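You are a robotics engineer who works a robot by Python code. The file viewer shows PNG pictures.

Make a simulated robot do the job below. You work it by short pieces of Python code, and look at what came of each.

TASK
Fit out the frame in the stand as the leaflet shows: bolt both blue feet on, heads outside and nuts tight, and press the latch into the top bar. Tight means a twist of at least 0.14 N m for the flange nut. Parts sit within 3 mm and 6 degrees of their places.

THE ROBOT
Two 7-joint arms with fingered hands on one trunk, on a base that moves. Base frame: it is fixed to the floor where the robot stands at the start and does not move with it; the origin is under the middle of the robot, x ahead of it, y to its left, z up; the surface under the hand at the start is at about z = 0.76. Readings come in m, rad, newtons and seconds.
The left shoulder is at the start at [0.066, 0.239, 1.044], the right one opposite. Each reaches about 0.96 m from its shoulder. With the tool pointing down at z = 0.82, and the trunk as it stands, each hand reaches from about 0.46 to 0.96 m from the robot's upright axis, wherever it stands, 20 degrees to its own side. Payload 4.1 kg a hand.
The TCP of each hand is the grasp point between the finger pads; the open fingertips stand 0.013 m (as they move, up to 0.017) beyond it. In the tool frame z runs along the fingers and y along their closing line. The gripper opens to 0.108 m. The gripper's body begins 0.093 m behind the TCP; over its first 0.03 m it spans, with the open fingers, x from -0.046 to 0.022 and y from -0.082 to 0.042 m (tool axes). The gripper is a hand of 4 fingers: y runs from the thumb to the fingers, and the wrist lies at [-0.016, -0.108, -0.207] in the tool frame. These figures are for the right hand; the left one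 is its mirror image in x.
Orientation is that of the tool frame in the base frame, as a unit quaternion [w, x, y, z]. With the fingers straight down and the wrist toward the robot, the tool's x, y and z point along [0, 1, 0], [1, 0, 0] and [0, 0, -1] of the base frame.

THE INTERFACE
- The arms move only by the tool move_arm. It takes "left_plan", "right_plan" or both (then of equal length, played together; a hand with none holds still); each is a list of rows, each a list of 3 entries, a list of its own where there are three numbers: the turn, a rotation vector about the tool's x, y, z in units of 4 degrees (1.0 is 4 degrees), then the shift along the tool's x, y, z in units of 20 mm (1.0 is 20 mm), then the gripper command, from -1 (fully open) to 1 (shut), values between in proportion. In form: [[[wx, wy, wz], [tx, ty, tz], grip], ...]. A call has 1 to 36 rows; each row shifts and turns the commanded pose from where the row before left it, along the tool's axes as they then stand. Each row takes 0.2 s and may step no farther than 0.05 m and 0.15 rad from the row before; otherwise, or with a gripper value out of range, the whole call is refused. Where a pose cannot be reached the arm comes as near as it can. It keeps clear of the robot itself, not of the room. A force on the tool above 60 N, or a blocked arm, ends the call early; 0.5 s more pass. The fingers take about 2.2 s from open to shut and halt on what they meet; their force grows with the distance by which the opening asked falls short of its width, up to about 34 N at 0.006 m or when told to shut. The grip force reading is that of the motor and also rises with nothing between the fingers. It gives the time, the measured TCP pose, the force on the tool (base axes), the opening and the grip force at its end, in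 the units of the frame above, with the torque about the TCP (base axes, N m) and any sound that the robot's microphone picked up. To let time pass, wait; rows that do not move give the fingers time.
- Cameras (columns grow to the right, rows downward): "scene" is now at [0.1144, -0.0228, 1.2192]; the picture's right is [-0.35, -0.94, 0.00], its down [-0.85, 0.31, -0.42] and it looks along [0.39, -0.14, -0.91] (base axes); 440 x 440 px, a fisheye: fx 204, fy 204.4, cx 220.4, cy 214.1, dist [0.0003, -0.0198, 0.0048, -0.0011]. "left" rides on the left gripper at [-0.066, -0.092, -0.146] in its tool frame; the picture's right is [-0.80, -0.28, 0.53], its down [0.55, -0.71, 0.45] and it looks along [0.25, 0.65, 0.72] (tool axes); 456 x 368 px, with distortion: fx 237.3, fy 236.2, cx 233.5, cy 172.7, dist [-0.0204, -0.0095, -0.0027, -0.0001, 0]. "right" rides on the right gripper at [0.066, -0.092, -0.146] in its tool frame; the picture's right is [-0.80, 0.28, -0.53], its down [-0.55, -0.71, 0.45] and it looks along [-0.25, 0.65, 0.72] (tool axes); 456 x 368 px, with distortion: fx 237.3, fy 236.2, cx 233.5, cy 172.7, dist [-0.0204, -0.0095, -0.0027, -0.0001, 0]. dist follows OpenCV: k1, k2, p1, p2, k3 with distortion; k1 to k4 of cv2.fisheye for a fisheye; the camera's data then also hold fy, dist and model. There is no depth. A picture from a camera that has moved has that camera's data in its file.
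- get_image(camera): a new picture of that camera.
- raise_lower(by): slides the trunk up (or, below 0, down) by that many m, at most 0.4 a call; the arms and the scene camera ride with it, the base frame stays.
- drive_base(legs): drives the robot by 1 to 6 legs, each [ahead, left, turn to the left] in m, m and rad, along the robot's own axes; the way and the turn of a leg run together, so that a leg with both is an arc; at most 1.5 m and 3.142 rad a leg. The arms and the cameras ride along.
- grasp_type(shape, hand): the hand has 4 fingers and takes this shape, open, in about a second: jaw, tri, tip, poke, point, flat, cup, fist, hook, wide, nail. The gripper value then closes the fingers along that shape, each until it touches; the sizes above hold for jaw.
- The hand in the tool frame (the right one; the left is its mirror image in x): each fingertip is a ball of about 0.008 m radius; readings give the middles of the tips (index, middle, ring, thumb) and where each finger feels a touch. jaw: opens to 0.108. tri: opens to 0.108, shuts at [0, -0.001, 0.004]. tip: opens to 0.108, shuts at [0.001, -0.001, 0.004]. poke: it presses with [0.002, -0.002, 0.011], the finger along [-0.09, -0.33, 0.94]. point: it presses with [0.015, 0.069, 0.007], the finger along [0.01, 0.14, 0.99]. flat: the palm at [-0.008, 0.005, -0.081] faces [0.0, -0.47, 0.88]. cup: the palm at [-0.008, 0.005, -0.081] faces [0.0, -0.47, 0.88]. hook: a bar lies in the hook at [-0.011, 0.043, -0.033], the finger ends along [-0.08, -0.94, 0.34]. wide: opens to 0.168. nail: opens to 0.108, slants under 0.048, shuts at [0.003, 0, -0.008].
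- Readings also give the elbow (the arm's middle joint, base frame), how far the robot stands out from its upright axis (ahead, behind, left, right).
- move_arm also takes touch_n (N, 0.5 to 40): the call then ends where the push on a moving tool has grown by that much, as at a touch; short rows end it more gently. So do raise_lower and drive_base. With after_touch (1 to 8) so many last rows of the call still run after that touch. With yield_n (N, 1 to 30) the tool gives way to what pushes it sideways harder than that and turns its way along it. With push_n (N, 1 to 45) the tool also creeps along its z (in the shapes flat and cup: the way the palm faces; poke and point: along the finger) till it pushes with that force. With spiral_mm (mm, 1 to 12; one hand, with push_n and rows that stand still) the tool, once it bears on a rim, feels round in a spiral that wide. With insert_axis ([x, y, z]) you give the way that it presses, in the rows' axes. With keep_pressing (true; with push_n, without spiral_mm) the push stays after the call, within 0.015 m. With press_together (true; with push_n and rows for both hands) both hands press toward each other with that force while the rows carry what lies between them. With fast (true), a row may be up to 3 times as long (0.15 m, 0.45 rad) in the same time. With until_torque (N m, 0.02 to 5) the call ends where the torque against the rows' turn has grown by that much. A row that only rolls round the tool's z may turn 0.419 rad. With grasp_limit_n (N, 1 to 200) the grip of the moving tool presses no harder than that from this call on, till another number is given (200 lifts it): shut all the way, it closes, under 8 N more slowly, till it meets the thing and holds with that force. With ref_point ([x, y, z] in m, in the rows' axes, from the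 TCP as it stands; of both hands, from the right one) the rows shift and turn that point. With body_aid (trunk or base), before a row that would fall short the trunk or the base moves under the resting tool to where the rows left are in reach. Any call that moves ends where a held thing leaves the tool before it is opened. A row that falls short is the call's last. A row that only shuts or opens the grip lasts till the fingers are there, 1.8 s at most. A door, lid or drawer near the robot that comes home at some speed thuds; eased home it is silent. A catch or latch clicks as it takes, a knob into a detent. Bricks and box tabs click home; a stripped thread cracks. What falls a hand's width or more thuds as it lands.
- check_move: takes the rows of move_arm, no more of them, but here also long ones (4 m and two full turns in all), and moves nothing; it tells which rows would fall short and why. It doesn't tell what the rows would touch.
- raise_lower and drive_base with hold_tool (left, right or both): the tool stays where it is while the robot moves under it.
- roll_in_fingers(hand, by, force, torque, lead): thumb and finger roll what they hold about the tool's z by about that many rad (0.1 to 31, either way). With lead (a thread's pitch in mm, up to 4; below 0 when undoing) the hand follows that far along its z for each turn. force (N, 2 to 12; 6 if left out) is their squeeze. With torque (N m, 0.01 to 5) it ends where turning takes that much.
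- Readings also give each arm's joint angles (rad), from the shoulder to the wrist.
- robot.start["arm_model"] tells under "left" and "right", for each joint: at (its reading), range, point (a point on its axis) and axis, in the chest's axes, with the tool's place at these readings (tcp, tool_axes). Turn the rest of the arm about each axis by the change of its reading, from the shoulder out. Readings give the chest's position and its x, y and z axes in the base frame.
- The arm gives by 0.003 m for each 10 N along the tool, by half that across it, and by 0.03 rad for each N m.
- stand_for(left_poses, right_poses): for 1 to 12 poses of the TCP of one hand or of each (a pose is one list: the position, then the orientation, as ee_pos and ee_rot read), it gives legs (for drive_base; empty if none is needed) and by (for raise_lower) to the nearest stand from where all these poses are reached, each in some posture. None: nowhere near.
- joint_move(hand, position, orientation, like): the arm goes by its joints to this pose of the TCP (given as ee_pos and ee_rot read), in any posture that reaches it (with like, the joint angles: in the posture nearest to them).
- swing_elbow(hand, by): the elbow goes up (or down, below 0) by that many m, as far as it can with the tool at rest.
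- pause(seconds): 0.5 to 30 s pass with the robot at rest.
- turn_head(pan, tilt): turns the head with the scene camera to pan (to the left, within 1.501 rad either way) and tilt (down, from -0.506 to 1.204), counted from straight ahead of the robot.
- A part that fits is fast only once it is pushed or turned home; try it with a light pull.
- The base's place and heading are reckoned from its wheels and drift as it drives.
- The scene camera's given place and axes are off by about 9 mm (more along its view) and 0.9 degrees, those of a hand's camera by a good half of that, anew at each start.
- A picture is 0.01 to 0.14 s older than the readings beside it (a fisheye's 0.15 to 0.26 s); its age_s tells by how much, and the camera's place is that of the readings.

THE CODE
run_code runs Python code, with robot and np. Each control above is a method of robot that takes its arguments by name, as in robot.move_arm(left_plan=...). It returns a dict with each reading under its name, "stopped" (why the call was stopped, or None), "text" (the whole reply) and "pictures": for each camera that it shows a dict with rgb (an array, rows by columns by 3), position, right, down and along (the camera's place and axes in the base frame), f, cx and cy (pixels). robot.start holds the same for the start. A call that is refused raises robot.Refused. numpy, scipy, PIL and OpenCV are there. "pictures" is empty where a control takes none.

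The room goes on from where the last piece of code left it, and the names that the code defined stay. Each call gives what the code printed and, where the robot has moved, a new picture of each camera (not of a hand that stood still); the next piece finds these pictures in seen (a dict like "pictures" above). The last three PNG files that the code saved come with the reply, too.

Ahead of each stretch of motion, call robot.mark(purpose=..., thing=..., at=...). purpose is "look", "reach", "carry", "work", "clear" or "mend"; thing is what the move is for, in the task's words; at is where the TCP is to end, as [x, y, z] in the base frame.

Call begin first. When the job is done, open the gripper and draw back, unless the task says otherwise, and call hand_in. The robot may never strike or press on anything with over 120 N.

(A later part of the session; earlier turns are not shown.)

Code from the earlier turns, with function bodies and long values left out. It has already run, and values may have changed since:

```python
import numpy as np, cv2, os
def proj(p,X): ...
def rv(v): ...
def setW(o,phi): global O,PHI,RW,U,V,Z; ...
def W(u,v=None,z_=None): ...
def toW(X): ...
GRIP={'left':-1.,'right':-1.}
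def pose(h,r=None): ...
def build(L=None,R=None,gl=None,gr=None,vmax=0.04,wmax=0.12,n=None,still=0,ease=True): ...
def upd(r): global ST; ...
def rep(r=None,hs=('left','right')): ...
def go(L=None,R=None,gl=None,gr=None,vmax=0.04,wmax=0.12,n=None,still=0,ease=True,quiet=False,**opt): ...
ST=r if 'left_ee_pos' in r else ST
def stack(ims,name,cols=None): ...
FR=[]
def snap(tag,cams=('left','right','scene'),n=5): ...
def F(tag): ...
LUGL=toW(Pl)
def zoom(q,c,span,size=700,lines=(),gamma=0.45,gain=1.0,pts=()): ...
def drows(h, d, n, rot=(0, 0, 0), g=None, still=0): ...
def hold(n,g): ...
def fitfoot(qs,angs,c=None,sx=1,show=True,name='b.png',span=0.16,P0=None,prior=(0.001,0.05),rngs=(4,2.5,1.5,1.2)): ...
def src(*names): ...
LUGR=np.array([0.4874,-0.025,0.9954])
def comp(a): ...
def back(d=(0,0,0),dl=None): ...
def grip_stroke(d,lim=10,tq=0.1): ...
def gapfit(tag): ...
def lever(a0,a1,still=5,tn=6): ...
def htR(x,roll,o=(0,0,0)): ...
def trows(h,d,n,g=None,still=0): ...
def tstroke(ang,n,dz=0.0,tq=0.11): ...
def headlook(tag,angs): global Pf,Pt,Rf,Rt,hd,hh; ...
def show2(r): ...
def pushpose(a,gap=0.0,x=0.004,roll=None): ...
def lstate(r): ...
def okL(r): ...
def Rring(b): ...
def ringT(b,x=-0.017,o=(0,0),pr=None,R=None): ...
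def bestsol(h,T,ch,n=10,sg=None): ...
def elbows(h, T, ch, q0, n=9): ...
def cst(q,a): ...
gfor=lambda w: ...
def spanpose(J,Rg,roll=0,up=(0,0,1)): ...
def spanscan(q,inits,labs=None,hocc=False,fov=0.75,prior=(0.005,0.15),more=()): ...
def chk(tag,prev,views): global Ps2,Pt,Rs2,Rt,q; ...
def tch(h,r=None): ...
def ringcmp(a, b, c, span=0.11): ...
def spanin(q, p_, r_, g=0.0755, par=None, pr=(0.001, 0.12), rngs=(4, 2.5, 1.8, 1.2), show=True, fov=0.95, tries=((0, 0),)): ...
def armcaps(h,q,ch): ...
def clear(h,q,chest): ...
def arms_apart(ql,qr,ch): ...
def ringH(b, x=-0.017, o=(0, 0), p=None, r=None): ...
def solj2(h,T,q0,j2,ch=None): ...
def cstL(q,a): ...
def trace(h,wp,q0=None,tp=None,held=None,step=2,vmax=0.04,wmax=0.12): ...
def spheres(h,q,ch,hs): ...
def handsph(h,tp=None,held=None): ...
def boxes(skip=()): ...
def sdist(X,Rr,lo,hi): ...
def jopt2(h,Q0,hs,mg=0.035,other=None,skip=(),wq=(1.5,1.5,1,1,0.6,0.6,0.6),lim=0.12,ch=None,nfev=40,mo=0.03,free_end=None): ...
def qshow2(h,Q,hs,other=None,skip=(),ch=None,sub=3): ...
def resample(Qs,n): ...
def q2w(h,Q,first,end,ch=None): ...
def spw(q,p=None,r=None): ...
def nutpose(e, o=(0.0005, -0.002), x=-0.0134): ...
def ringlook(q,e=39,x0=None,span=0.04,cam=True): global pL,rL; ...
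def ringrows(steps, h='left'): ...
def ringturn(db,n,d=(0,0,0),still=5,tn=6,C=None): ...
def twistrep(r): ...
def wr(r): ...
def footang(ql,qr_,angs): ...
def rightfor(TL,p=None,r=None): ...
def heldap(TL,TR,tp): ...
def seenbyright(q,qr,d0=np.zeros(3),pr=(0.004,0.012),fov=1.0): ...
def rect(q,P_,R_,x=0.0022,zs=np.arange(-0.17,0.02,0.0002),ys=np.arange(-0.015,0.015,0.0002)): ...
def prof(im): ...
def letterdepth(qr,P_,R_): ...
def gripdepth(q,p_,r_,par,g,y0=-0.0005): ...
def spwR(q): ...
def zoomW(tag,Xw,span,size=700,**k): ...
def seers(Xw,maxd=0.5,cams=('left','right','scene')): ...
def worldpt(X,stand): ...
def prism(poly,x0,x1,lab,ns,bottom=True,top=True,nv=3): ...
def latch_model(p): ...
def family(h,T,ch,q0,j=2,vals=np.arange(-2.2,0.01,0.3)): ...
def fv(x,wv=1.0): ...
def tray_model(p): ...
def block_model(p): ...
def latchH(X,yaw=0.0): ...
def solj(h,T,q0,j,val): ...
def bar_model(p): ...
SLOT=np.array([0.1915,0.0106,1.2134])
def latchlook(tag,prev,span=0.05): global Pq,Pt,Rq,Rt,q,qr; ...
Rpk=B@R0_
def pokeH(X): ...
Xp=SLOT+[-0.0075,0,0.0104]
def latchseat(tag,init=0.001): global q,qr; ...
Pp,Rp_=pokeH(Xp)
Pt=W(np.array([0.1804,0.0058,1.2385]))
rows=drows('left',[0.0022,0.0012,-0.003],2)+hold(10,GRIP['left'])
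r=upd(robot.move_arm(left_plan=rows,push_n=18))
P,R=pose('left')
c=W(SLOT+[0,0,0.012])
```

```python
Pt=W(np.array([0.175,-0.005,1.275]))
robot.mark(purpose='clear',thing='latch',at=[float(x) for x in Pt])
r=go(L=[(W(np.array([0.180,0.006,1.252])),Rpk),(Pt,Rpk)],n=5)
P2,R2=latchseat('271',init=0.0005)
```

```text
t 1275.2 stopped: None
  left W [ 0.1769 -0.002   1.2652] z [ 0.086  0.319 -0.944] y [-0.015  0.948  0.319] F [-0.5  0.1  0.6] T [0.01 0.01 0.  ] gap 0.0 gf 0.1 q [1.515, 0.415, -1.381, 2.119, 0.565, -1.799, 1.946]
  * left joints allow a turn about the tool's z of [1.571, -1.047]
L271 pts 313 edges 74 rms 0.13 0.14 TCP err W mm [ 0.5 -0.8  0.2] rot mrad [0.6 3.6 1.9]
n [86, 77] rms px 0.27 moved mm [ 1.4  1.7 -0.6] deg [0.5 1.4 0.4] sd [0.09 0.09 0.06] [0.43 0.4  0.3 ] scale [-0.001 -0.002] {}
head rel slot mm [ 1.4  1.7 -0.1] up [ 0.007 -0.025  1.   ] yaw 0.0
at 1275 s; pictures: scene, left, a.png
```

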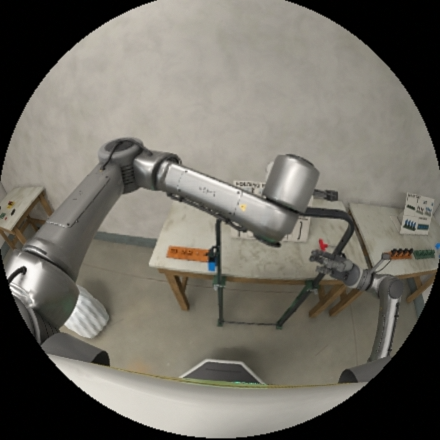

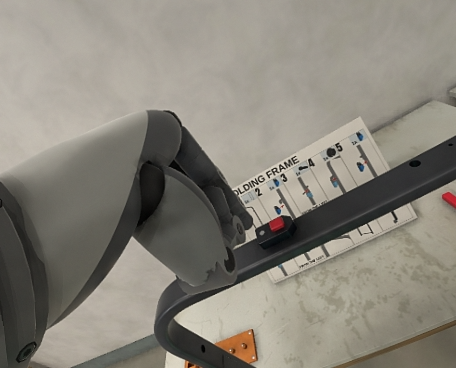

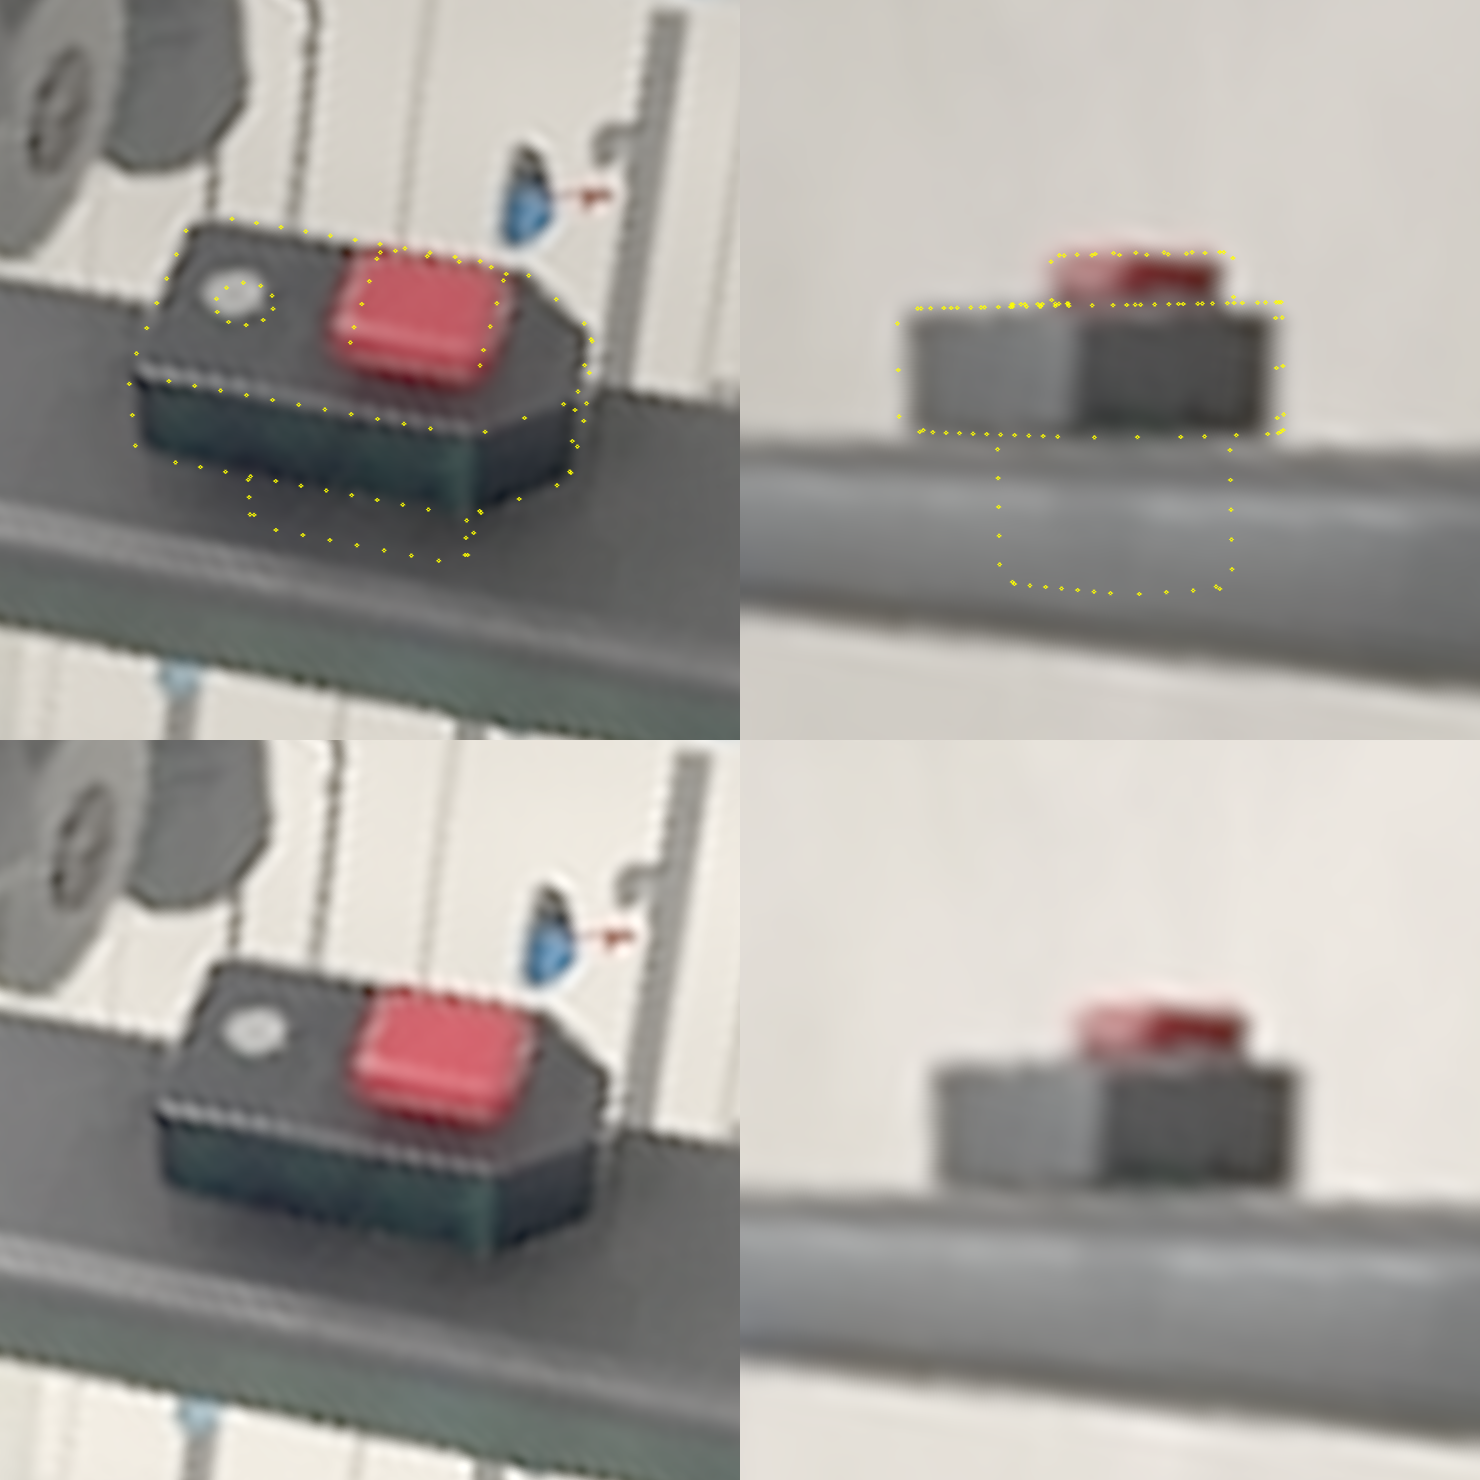

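```python
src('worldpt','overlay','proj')
Lc=np.array([0.245,0.255+0.5*0.15,0.76+0.866*0.15])
res=[]
for f_ in FR:
    try:
        X=worldpt(W(Lc),f_['stand']); d=X-f_['position']; dist=np.linalg.norm(d); ca=d@f_['along']/dist
        if ca>0.8: res.append((round(dist,2),round(ca,2),f_.get('tag'),f_.get('cam')))
    except Exception as e: pass
res.sort(); print(res[:40]); print(FR[0].keys())
```

```text
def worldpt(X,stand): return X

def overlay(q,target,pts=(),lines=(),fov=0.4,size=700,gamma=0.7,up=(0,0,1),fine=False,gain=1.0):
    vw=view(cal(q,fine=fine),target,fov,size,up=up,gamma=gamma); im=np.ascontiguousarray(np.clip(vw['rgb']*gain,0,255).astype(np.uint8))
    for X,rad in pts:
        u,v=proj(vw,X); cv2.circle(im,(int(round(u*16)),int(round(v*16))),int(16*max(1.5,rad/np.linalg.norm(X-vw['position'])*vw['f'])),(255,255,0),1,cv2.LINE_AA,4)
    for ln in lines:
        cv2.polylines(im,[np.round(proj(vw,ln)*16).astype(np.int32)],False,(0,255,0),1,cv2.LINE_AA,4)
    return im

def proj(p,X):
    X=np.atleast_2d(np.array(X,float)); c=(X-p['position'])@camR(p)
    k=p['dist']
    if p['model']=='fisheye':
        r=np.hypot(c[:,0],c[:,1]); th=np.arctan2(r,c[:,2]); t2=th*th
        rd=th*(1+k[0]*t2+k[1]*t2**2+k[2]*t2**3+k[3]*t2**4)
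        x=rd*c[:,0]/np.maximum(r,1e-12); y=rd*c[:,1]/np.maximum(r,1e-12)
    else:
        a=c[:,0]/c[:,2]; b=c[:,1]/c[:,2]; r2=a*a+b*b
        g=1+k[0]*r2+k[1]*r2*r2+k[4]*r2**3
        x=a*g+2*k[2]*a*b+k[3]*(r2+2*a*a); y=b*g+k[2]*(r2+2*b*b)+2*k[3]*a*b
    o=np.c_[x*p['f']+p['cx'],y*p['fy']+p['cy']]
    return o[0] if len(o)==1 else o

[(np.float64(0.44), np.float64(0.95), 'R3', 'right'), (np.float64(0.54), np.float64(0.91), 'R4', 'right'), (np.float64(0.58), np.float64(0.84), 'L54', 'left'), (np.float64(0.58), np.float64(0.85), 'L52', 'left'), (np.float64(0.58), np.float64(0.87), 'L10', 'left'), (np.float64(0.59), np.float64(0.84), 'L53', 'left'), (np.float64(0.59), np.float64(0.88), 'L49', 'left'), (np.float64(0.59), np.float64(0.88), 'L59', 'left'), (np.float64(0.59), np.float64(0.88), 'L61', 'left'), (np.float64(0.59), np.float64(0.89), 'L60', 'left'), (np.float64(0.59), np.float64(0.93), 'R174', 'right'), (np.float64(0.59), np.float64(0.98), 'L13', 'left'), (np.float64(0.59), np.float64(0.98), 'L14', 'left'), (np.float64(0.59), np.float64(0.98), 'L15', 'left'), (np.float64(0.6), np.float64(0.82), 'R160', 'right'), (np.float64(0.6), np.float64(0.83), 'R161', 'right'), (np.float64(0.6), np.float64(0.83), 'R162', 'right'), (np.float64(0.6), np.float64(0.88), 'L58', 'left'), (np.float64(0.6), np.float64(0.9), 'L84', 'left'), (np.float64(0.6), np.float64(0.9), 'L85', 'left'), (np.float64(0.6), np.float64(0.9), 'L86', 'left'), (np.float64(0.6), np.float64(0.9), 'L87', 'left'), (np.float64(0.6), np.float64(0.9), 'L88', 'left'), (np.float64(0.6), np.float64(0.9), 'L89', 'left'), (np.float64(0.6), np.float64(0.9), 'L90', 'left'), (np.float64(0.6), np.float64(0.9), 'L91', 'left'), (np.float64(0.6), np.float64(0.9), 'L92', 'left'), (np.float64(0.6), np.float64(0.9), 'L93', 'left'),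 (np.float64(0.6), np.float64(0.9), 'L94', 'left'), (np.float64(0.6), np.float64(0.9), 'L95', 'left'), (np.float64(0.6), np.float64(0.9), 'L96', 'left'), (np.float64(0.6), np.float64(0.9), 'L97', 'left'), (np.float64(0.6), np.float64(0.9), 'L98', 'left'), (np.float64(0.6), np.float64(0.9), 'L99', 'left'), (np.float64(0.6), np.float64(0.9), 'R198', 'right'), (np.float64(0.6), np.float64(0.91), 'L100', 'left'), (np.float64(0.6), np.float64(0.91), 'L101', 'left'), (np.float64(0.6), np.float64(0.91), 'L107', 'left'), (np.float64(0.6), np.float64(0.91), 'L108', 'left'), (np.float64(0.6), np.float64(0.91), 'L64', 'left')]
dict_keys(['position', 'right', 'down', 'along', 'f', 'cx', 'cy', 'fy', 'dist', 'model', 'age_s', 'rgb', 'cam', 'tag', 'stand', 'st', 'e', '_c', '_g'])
at 1275 s; pictures: none, as the robot has not moved
```

```python
stack([zoomW('R3',Lc,0.5,size=1300,gamma=1.0)],'a.png')
stack([zoomW('L13',Lc,0.5,size=1300,gamma=1.0)],'b.png')
```

```text
at 1275 s; pictures: a.png, b.png
```

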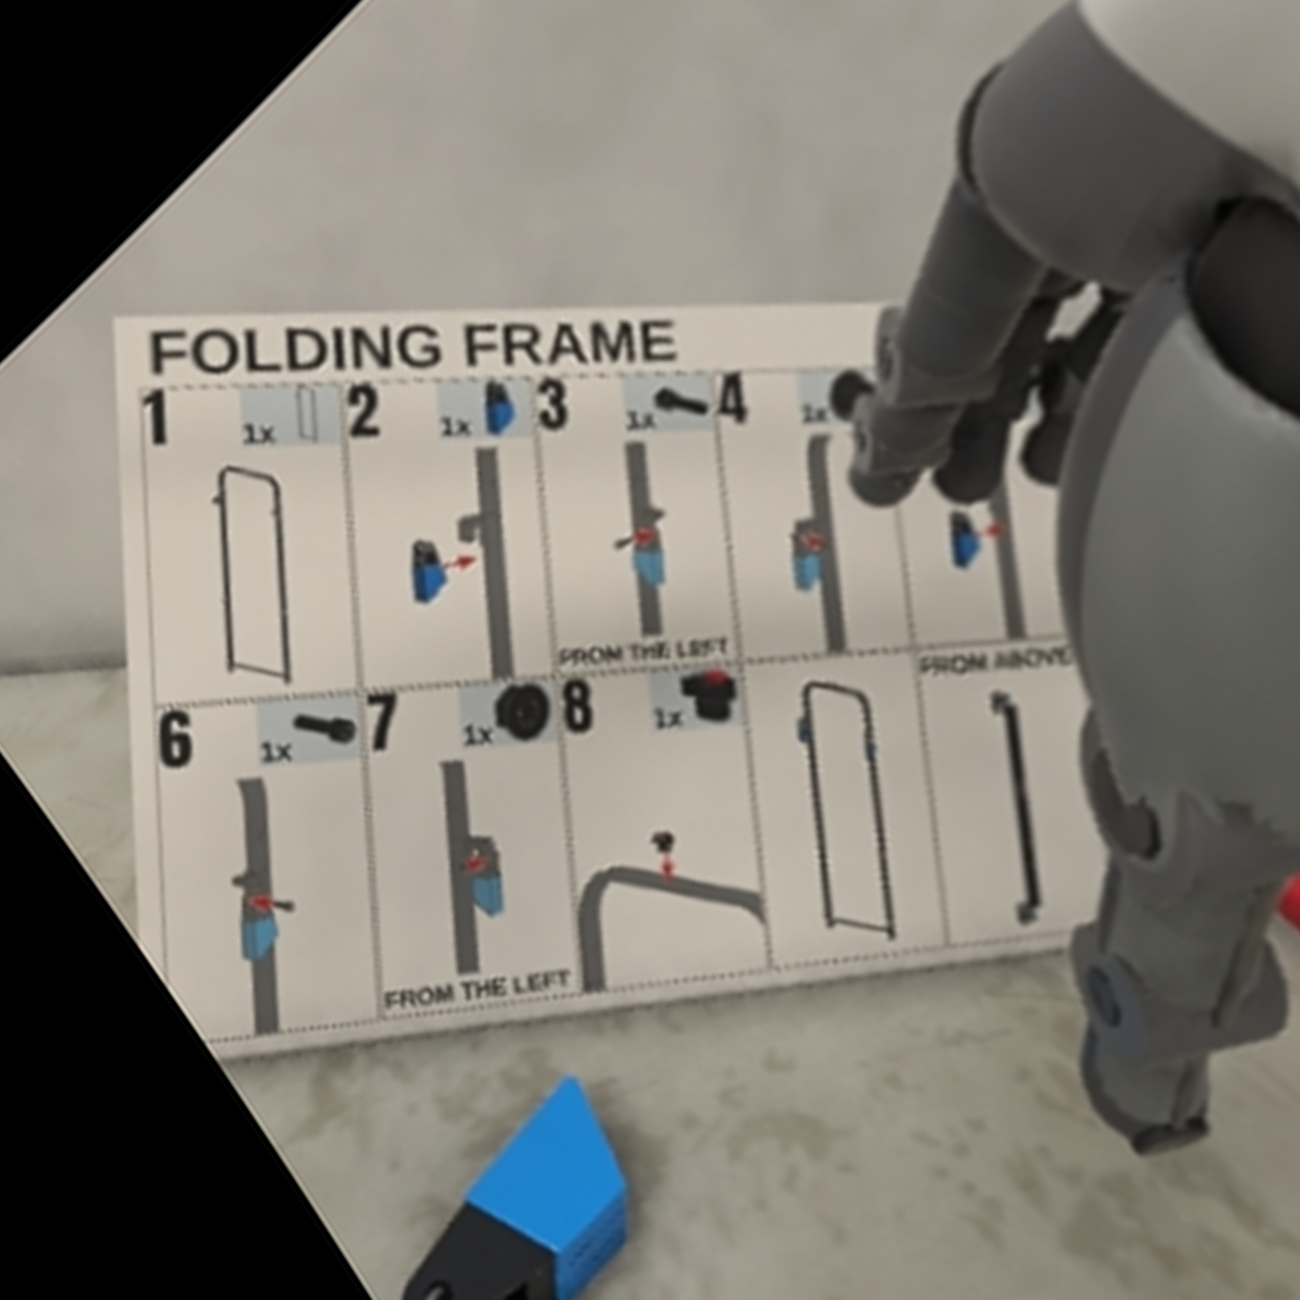

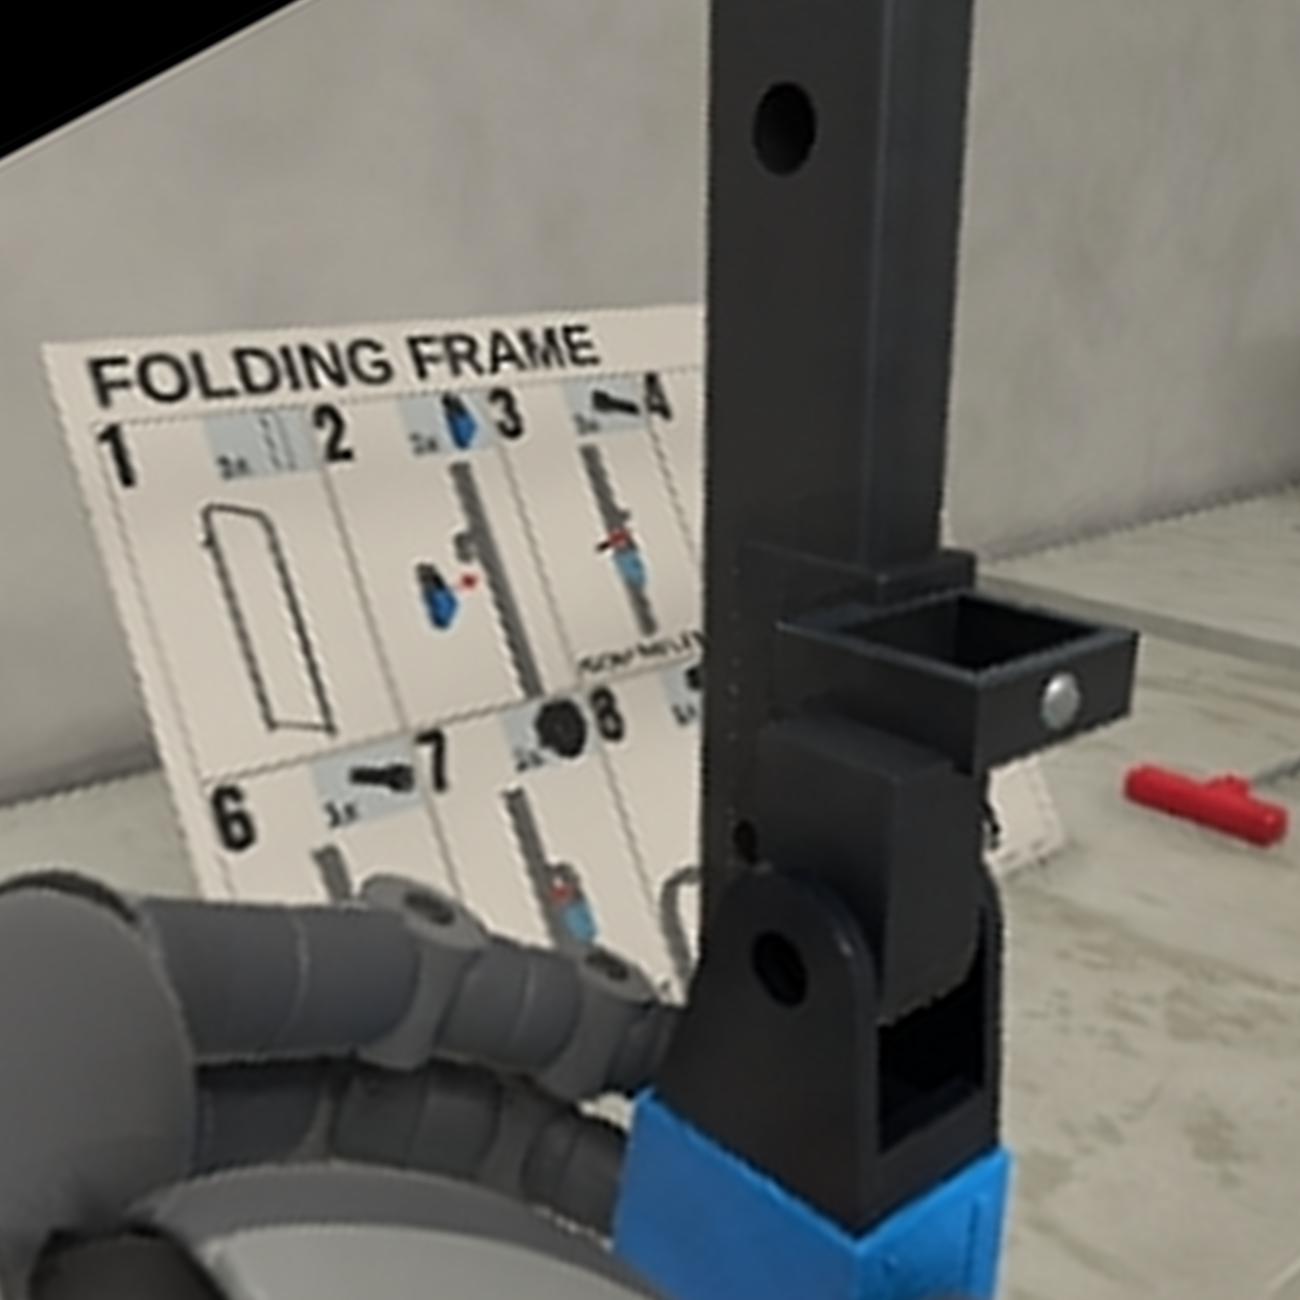

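```python
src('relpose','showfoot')
for nm,c in (('L',LUGL),('R',LUGR)):
    out=[]
    for f_ in FR:
        if f_['cam']=='scene': continue
        X=W(c+[0,0,-0.03]); d=X-f_['position']; dist=np.linalg.norm(d)
        if d@f_['along']/dist<0.6 or dist>0.5: continue
        px=proj(f_,X)
        if not(15<px[0]<440 and 15<px[1]<353): continue
        out.append((f_['tag'],round(f_['st']['t']),round(float(dist),2),px.round().astype(int).tolist(),(RW.T@d/dist).round(1).tolist()))
    print(nm,len(out)); 
    for o in out[-32:]: print('  ',o)
```

```text
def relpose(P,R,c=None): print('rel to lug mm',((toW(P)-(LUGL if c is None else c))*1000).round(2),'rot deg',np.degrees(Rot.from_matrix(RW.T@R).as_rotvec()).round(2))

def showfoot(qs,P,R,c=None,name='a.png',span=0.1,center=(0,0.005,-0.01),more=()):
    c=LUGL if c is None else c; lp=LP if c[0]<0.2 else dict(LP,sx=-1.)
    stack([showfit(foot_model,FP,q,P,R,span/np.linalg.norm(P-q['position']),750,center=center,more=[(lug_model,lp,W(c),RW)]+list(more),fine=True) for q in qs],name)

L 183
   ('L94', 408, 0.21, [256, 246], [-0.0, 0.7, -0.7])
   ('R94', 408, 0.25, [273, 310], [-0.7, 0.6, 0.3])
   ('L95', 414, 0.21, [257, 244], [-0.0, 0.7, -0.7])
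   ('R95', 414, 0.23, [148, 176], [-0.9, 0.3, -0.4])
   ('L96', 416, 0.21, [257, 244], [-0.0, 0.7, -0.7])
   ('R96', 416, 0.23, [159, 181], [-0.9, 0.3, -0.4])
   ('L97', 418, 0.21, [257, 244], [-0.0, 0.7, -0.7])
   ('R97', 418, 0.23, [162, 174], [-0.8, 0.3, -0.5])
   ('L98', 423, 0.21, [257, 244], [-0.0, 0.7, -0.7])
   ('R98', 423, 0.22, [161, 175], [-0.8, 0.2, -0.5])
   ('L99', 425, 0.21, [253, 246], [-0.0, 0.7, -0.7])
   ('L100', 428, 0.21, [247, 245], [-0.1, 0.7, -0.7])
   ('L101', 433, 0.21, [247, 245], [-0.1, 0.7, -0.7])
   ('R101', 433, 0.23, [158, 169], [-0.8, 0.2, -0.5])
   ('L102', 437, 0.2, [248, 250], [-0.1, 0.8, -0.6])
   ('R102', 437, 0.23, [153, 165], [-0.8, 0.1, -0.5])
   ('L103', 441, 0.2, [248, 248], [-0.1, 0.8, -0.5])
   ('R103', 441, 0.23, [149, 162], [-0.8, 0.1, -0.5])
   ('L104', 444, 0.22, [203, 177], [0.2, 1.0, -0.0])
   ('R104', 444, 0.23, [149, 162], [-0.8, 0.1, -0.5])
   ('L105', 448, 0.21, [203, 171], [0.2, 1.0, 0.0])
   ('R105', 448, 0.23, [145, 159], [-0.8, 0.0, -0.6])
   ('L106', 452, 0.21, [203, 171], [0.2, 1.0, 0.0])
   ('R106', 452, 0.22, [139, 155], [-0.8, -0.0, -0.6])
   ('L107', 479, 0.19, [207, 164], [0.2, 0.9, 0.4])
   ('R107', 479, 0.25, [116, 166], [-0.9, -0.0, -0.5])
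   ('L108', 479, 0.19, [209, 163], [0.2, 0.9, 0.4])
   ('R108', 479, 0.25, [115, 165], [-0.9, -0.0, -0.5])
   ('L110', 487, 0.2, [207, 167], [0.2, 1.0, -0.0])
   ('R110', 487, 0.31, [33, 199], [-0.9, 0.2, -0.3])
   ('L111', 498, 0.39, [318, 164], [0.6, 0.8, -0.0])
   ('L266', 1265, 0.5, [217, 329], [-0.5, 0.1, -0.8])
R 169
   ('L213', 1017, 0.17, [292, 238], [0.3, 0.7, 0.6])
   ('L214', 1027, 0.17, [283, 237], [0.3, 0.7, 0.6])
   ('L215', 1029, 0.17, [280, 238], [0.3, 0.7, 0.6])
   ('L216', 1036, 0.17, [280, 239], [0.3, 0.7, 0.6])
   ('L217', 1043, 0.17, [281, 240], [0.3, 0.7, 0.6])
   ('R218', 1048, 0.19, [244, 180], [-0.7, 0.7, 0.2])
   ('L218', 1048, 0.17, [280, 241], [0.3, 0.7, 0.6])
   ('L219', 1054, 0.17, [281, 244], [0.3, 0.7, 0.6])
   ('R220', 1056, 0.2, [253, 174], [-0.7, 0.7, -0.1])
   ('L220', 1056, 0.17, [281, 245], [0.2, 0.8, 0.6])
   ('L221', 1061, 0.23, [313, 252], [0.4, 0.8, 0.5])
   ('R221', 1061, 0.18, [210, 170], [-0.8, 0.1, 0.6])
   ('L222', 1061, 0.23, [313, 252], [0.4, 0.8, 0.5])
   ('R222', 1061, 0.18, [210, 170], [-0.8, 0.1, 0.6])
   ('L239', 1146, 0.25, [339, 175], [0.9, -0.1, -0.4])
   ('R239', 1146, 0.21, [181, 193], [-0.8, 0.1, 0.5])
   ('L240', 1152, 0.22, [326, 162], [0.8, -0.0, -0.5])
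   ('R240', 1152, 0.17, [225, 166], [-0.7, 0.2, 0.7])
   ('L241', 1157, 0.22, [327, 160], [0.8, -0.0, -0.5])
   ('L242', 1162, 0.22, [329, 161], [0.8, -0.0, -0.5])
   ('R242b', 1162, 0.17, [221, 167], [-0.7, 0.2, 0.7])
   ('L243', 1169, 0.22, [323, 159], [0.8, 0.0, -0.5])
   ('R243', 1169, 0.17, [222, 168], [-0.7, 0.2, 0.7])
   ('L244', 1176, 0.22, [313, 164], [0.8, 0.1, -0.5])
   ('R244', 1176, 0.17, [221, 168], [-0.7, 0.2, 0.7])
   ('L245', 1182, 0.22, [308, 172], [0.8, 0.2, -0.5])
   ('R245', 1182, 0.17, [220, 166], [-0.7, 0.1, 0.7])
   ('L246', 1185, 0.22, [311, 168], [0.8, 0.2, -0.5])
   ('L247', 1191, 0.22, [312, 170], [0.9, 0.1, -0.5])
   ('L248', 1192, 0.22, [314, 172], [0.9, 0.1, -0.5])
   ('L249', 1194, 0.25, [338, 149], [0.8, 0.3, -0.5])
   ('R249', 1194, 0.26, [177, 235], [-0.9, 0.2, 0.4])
at 1275 s; pictures: none, as the robot has not moved
```

```python
for tags,c,sx,nm in ((('L110','R110'),LUGL,1,'a.png'),(('L249','R249'),LUGR,-1,'b.png')):
    qs=[F(t) for t in tags]; print(tags,[np.round(q_['e'],4).tolist() for q_ in qs])
    try: P_,R_=fitfoot(qs,(-8,-5,-2,0),c=c,sx=sx,name=nm)
    except Exception as e: print('err',e)
```

```text
Traceback (most recent call last):
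  File "code570", line 2, in <module>
    qs=[F(t) for t in tags]; print(tags,[np.round(q_['e'],4).tolist() for q_ in qs])
                                                  ~~^^^^^
KeyError: 'e'
at 1275 s; pictures: none, as the robot has not moved
```

```python
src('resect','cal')
print([(t,'e' in F(t)) for t in ('L110','R110','L111','L249','R249','L248','L221','R221','L222','R222','L239','R239')])
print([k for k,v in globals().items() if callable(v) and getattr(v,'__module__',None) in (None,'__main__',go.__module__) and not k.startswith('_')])
```

```text
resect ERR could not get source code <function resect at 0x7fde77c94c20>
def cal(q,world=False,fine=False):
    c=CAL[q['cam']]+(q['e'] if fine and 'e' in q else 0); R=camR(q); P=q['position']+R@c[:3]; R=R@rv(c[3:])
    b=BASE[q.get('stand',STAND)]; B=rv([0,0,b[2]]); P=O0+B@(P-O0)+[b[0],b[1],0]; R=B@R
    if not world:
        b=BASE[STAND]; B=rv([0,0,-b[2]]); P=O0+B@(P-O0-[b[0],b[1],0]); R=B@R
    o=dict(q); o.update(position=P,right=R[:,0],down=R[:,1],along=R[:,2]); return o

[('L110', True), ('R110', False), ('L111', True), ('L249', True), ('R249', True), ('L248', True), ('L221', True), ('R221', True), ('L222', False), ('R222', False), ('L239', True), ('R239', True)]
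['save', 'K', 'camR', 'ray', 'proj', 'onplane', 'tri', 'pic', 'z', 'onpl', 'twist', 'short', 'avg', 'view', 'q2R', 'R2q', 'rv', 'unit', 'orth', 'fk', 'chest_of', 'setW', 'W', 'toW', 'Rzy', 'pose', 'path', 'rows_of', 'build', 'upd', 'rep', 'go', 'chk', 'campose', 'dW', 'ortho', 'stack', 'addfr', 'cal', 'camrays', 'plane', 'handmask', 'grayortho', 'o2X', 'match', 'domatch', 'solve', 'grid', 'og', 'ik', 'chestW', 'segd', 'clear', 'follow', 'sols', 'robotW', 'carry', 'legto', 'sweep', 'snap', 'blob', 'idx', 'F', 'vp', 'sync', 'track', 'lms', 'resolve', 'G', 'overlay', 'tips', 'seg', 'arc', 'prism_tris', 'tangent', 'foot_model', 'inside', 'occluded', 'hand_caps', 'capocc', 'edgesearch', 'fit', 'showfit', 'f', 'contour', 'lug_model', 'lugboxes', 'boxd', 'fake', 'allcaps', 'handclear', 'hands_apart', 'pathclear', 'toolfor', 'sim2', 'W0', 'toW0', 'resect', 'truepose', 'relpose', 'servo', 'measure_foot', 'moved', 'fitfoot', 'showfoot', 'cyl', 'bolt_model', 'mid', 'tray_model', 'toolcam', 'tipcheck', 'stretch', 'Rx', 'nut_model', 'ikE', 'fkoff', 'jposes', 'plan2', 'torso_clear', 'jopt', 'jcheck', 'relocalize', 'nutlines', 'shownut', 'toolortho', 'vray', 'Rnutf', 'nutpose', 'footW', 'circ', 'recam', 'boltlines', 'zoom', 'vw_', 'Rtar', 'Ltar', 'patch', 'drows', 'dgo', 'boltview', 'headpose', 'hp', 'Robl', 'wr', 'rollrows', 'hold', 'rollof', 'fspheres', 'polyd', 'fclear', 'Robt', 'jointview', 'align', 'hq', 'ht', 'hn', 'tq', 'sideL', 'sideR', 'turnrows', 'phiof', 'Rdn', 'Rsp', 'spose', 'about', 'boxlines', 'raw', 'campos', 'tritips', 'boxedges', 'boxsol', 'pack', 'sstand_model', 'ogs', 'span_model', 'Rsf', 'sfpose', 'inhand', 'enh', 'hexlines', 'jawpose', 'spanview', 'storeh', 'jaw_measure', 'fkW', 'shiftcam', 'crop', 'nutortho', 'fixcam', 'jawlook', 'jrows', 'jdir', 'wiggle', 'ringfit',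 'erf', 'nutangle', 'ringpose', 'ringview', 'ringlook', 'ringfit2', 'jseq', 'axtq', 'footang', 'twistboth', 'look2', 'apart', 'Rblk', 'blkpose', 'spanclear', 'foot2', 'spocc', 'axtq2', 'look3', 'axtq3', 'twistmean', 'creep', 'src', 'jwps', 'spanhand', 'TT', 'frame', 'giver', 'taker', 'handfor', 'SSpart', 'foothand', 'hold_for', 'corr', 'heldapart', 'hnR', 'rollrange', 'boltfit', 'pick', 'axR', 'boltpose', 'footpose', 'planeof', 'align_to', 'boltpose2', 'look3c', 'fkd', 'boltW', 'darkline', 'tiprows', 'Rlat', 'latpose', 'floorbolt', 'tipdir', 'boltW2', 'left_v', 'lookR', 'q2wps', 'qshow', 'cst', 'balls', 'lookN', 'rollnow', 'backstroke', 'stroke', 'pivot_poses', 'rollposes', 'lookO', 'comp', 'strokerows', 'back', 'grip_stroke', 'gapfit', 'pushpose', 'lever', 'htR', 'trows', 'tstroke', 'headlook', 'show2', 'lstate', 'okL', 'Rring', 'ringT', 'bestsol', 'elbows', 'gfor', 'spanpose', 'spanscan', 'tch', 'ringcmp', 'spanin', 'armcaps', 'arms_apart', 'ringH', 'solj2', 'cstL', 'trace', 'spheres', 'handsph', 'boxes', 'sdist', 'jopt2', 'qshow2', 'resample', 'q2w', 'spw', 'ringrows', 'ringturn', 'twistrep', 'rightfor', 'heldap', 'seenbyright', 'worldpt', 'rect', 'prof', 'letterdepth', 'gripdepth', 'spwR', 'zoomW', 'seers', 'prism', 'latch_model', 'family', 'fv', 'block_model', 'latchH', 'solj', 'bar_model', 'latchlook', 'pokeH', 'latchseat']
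at 1275 s; pictures: none, as the robot has not moved
```

```python
for tags,c,sx,nm in ((('L110','R110'),LUGL,1,'a.png'),(('L249','R249'),LUGR,-1,'b.png')):
    qs=[F(t) for t in tags]; print(tags)
    try: P_,R_=fitfoot(qs,(-8,-5,-2,0),c=c,sx=sx,name=nm)
    except Exception as e: print('err',repr(e))
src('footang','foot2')
```

```text
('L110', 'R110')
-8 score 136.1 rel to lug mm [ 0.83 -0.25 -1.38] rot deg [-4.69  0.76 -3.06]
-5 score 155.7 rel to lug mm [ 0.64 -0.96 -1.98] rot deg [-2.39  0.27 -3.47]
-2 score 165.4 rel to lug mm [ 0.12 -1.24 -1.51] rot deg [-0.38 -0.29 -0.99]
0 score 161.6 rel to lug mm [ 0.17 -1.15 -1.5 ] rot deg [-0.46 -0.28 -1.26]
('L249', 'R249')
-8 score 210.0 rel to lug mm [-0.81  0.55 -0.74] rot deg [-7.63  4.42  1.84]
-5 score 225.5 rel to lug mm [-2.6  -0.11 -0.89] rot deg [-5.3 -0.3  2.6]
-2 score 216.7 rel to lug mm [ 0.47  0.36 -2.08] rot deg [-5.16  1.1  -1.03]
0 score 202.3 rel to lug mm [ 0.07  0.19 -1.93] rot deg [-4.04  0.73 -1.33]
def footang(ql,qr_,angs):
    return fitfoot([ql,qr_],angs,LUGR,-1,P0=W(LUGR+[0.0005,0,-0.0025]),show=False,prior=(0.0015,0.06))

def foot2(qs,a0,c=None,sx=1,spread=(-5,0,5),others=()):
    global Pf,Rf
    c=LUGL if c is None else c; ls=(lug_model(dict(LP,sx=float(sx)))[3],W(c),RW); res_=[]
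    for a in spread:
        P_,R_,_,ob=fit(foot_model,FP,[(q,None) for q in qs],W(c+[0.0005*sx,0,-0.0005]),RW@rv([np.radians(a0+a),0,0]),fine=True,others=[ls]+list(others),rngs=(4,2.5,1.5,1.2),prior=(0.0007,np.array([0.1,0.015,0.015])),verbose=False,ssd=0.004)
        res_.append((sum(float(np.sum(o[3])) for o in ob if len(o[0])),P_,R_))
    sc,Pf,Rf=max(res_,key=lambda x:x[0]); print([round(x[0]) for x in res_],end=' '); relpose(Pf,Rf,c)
at 1275 s; pictures: a.png, b.png
```

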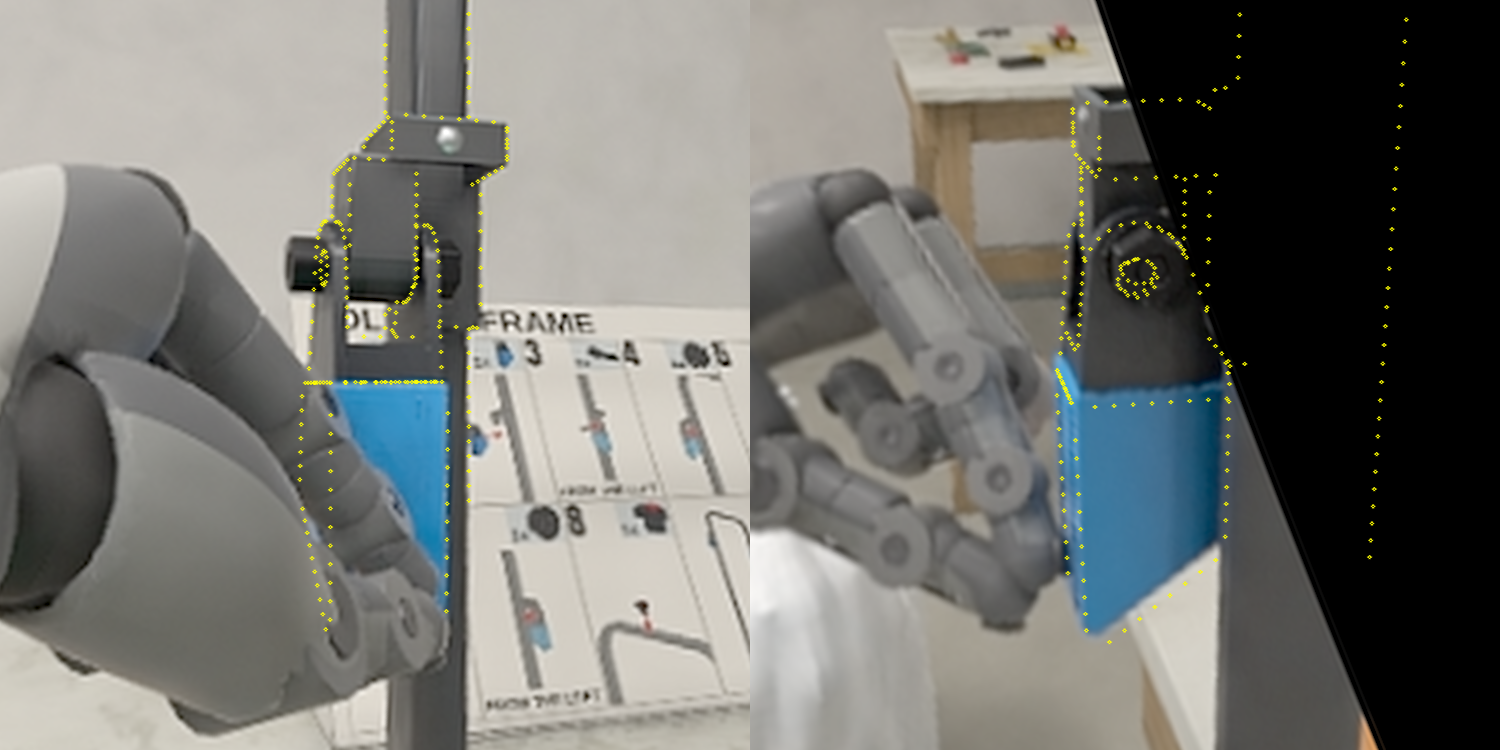

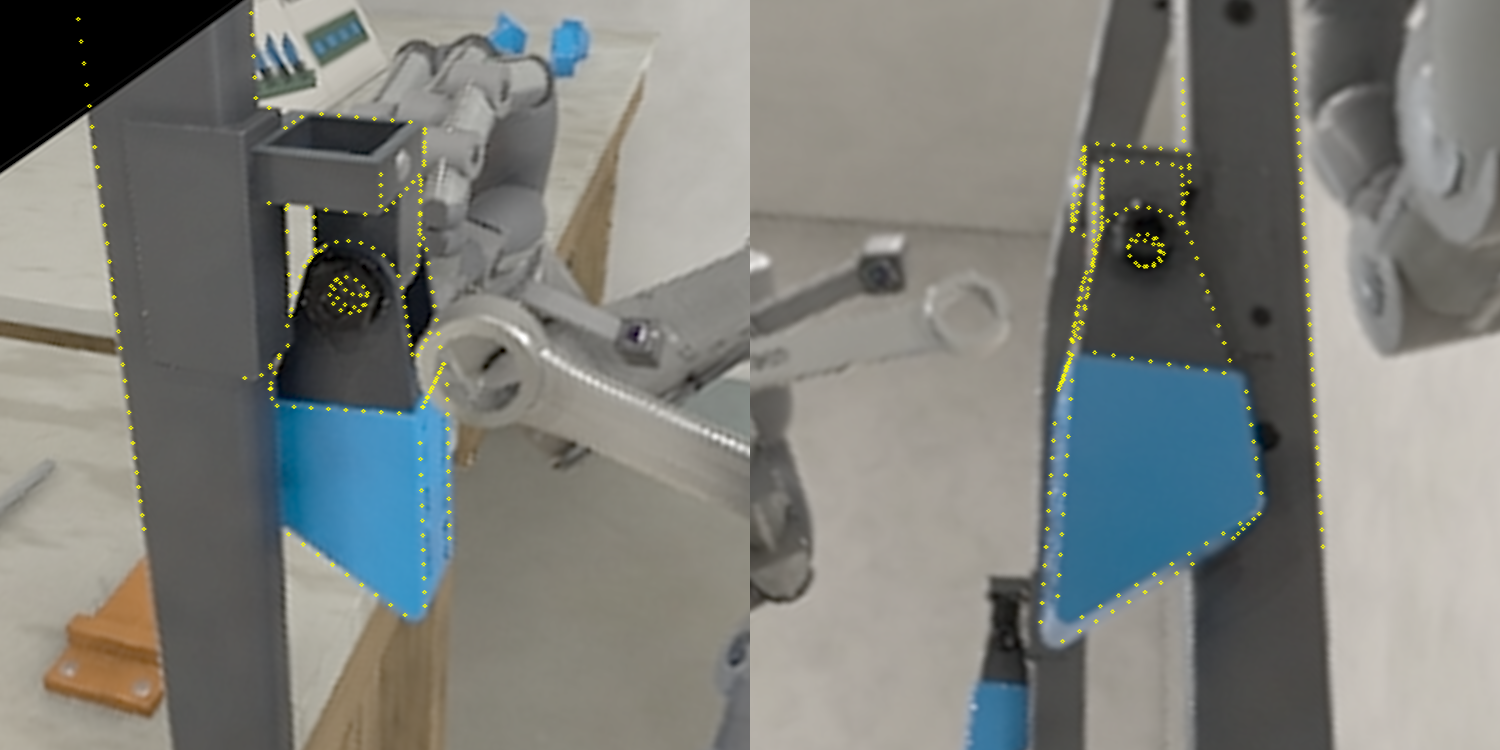

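```python
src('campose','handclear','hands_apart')
CAMT={'left':(np.array([-0.066,-0.092,-0.146]),np.array([[-0.80,-0.28,0.53],[0.55,-0.71,0.45],[0.25,0.65,0.72]])),
      'right':(np.array([0.066,-0.092,-0.146]),np.array([[-0.80,0.28,-0.53],[-0.55,-0.71,0.45],[-0.25,0.65,0.72]]))}
def pxof(h,P,R,X):
    o,A=CAMT[h]; c=A@(R.T@(W(np.array(X,float))-P)-o); return np.round([233+237*c[0]/c[2],173+236*c[1]/c[2],np.linalg.norm(c)*1000])
FLc=LUGL+[0,0,-0.025]; FRc=LUGR+[0,0,-0.025]
PL0,RL0=pose('left'); PR0,RR0=pose('right')
for T,rot in (([-0.03,-0.17,1.22],[0,0,0]),([-0.05,-0.17,1.2],[0,0,-0.3]),([0.0,-0.17,1.22],[0,0,-0.4]),([-0.08,-0.17,1.2],[0,0,0.3]),([-0.1,-0.17,1.18],[0,0,0.15])):
    P=W(np.array(T)); R=RW@rv(rot)@RW.T@RL0; print('L',T,rot,pxof('left',P,R,FLc),pxof('left',P,R,FRc),pxof('left',P,R,SLOT))
for T,rot in (([0.38,-0.2,1.1],[0,0,0]),([0.36,-0.18,1.0],[0,0,0]),([0.36,-0.18,1.05],[0,-0.4,0]),([0.33,-0.18,1.0],[0,-0.3,0]),([0.33,-0.18,0.98],[0,-0.3,0.2])):
    P=W(np.array(T)); R=RW@rv(rot)@RW.T@RR0; print('R',T,rot,pxof('right',P,R,FLc),pxof('right',P,R,FRc),pxof('right',P,R,SLOT))
```

```text
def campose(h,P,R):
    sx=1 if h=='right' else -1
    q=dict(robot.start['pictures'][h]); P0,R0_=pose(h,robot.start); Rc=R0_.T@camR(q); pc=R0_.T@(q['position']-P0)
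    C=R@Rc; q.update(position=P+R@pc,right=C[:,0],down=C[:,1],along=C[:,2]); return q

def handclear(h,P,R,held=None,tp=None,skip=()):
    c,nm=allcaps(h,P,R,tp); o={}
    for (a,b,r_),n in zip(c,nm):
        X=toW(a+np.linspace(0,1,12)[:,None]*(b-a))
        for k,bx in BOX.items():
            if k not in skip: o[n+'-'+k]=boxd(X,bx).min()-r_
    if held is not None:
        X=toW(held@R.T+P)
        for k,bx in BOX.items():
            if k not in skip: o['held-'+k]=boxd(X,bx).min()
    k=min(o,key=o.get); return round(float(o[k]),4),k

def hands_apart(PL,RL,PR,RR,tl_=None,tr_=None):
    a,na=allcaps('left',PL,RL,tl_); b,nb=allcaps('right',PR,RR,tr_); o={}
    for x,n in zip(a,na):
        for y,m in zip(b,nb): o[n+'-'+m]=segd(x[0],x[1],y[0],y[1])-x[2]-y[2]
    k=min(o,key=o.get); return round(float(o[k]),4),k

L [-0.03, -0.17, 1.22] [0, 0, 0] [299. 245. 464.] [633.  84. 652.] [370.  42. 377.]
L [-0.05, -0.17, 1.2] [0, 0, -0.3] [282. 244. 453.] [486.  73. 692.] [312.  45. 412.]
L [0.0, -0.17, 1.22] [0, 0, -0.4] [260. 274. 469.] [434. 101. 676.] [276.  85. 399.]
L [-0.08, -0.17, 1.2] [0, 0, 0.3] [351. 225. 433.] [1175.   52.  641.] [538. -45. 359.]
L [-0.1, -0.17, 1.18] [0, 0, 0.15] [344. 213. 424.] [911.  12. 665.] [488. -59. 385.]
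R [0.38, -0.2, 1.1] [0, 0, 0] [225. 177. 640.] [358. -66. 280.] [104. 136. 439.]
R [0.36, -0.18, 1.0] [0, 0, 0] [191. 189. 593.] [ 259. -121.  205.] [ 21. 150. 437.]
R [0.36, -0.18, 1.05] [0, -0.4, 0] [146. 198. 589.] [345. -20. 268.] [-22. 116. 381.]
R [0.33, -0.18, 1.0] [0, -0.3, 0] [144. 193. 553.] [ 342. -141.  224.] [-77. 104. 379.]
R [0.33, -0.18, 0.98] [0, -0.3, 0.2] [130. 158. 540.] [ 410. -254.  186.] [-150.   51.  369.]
at 1275 s; pictures: none, as the robot has not moved
```

```python
wl=[(W(np.array([0.10,-0.09,1.285])),RW@rv([0,0,0.05])@RW.T@RL0),(W(np.array([-0.08,-0.19,1.22])),RW@rv([0,0,0.12])@RW.T@RL0)]
wr_=[(W(np.array([0.36,-0.2,1.04])),RW@rv([0,-0.3,0])@RW.T@RR0)]
Ql=trace('left',wl); print(); Qr=trace('right',wr_)
print(pxof('left',*wl[-1],FLc),pxof('right',*wr_[-1],FLc))
kw=build(L=wl,R=wr_,gr=-1.0); print(len(kw['left_plan'])); print(robot.check_move(**kw)['text'][:600])
```

```text
0 [ 0.166 -0.015  1.268] [ 1.51  0.44 -1.37  2.17  0.57 -1.83  1.96] 0.0 (0.111, 'wr-top') (0.0264, 'f1-top') 0.17
2 [ 0.119 -0.068  1.28 ] [ 1.58  0.53 -1.41  2.41  0.68 -1.94  2.15] 0.0 (0.152, 'wr-top') (0.0663, 'f1-top') 0.11
4 [ 0.059 -0.113  1.27 ] [ 1.6   0.56 -1.43  2.41  0.78 -1.94  2.18] 0.064 (0.14, 'wr-top') (0.0985, 'f1-top') 0.12
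6 [-0.005 -0.149  1.247] [ 1.49  0.63 -1.44  2.41  0.74 -1.94  2.11] 0.122 (0.104, 'wr-top') (0.1164, 'f0-top') 0.14
8 [-0.065 -0.182  1.225] [ 0.29 -0.38 -0.7   2.41 -0.98 -2.01  0.2 ] 0.079 (0.171, 'wr-top') (0.1535, 'f0-top') -0.03
9 [-0.08 -0.19  1.22] [ 0.25 -0.4  -0.68  2.41 -1.   -1.95  0.16] 0.089 (0.17, 'wr-top') (0.1659, 'f0-top') -0.04

0 [ 0.297 -0.142  1.157] [-0.22  0.44  0.32  2.25  1.79 -1.23  1.35] 0.0 (0.117, 'wr-postR') (0.1001, 'f0-top') 0.19
2 [ 0.325 -0.168  1.105] [-0.3   0.46  0.34  2.2   1.77 -1.28  1.2 ] 0.0 (0.122, 'wr-lugR') (0.1005, 'palm-tubeR') 0.2
4 [ 0.353 -0.194  1.053] [-0.37  0.48  0.35  2.14  1.73 -1.32  1.05] 0.0 (0.13, 'wr-lugR') (0.1124, 'palm-tubeR') 0.2
5 [ 0.36 -0.2   1.04] [-0.38  0.48  0.35  2.12  1.72 -1.32  1.01] 0.0 (0.134, 'wr-lugR') (0.1169, 'palm-footR') 0.2
[332. 223. 469.] [158. 188. 597.]
10
left hand would fall short: row 4, 5, 6, 7, 8, 9, 10 (row 4: joint 4, 6 at its end (1 is at the shoulder); short by 0.007 m and 0.0 rad; the last pose is in reach with the trunk moved by -0.15 m; with body_aid the robot looks for a place from which the rows are in reach)
left fingertips at the last pose, as now bent (base frame): [[0.336, 0.616, 1.218], [0.325, 0.592, 1.267], [0.31, 0.581, 1.272], [0.34, 0.599, 1.263]]
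right fingertips at the last pose, as now bent (base frame): [[0.757, 0.707, 1.034], [0.758, 0.695, 1.02], [0.829, 0.676, 1.021], [0.768, 0.668, 1.053]]
at 1275 s; pictures: scene
```

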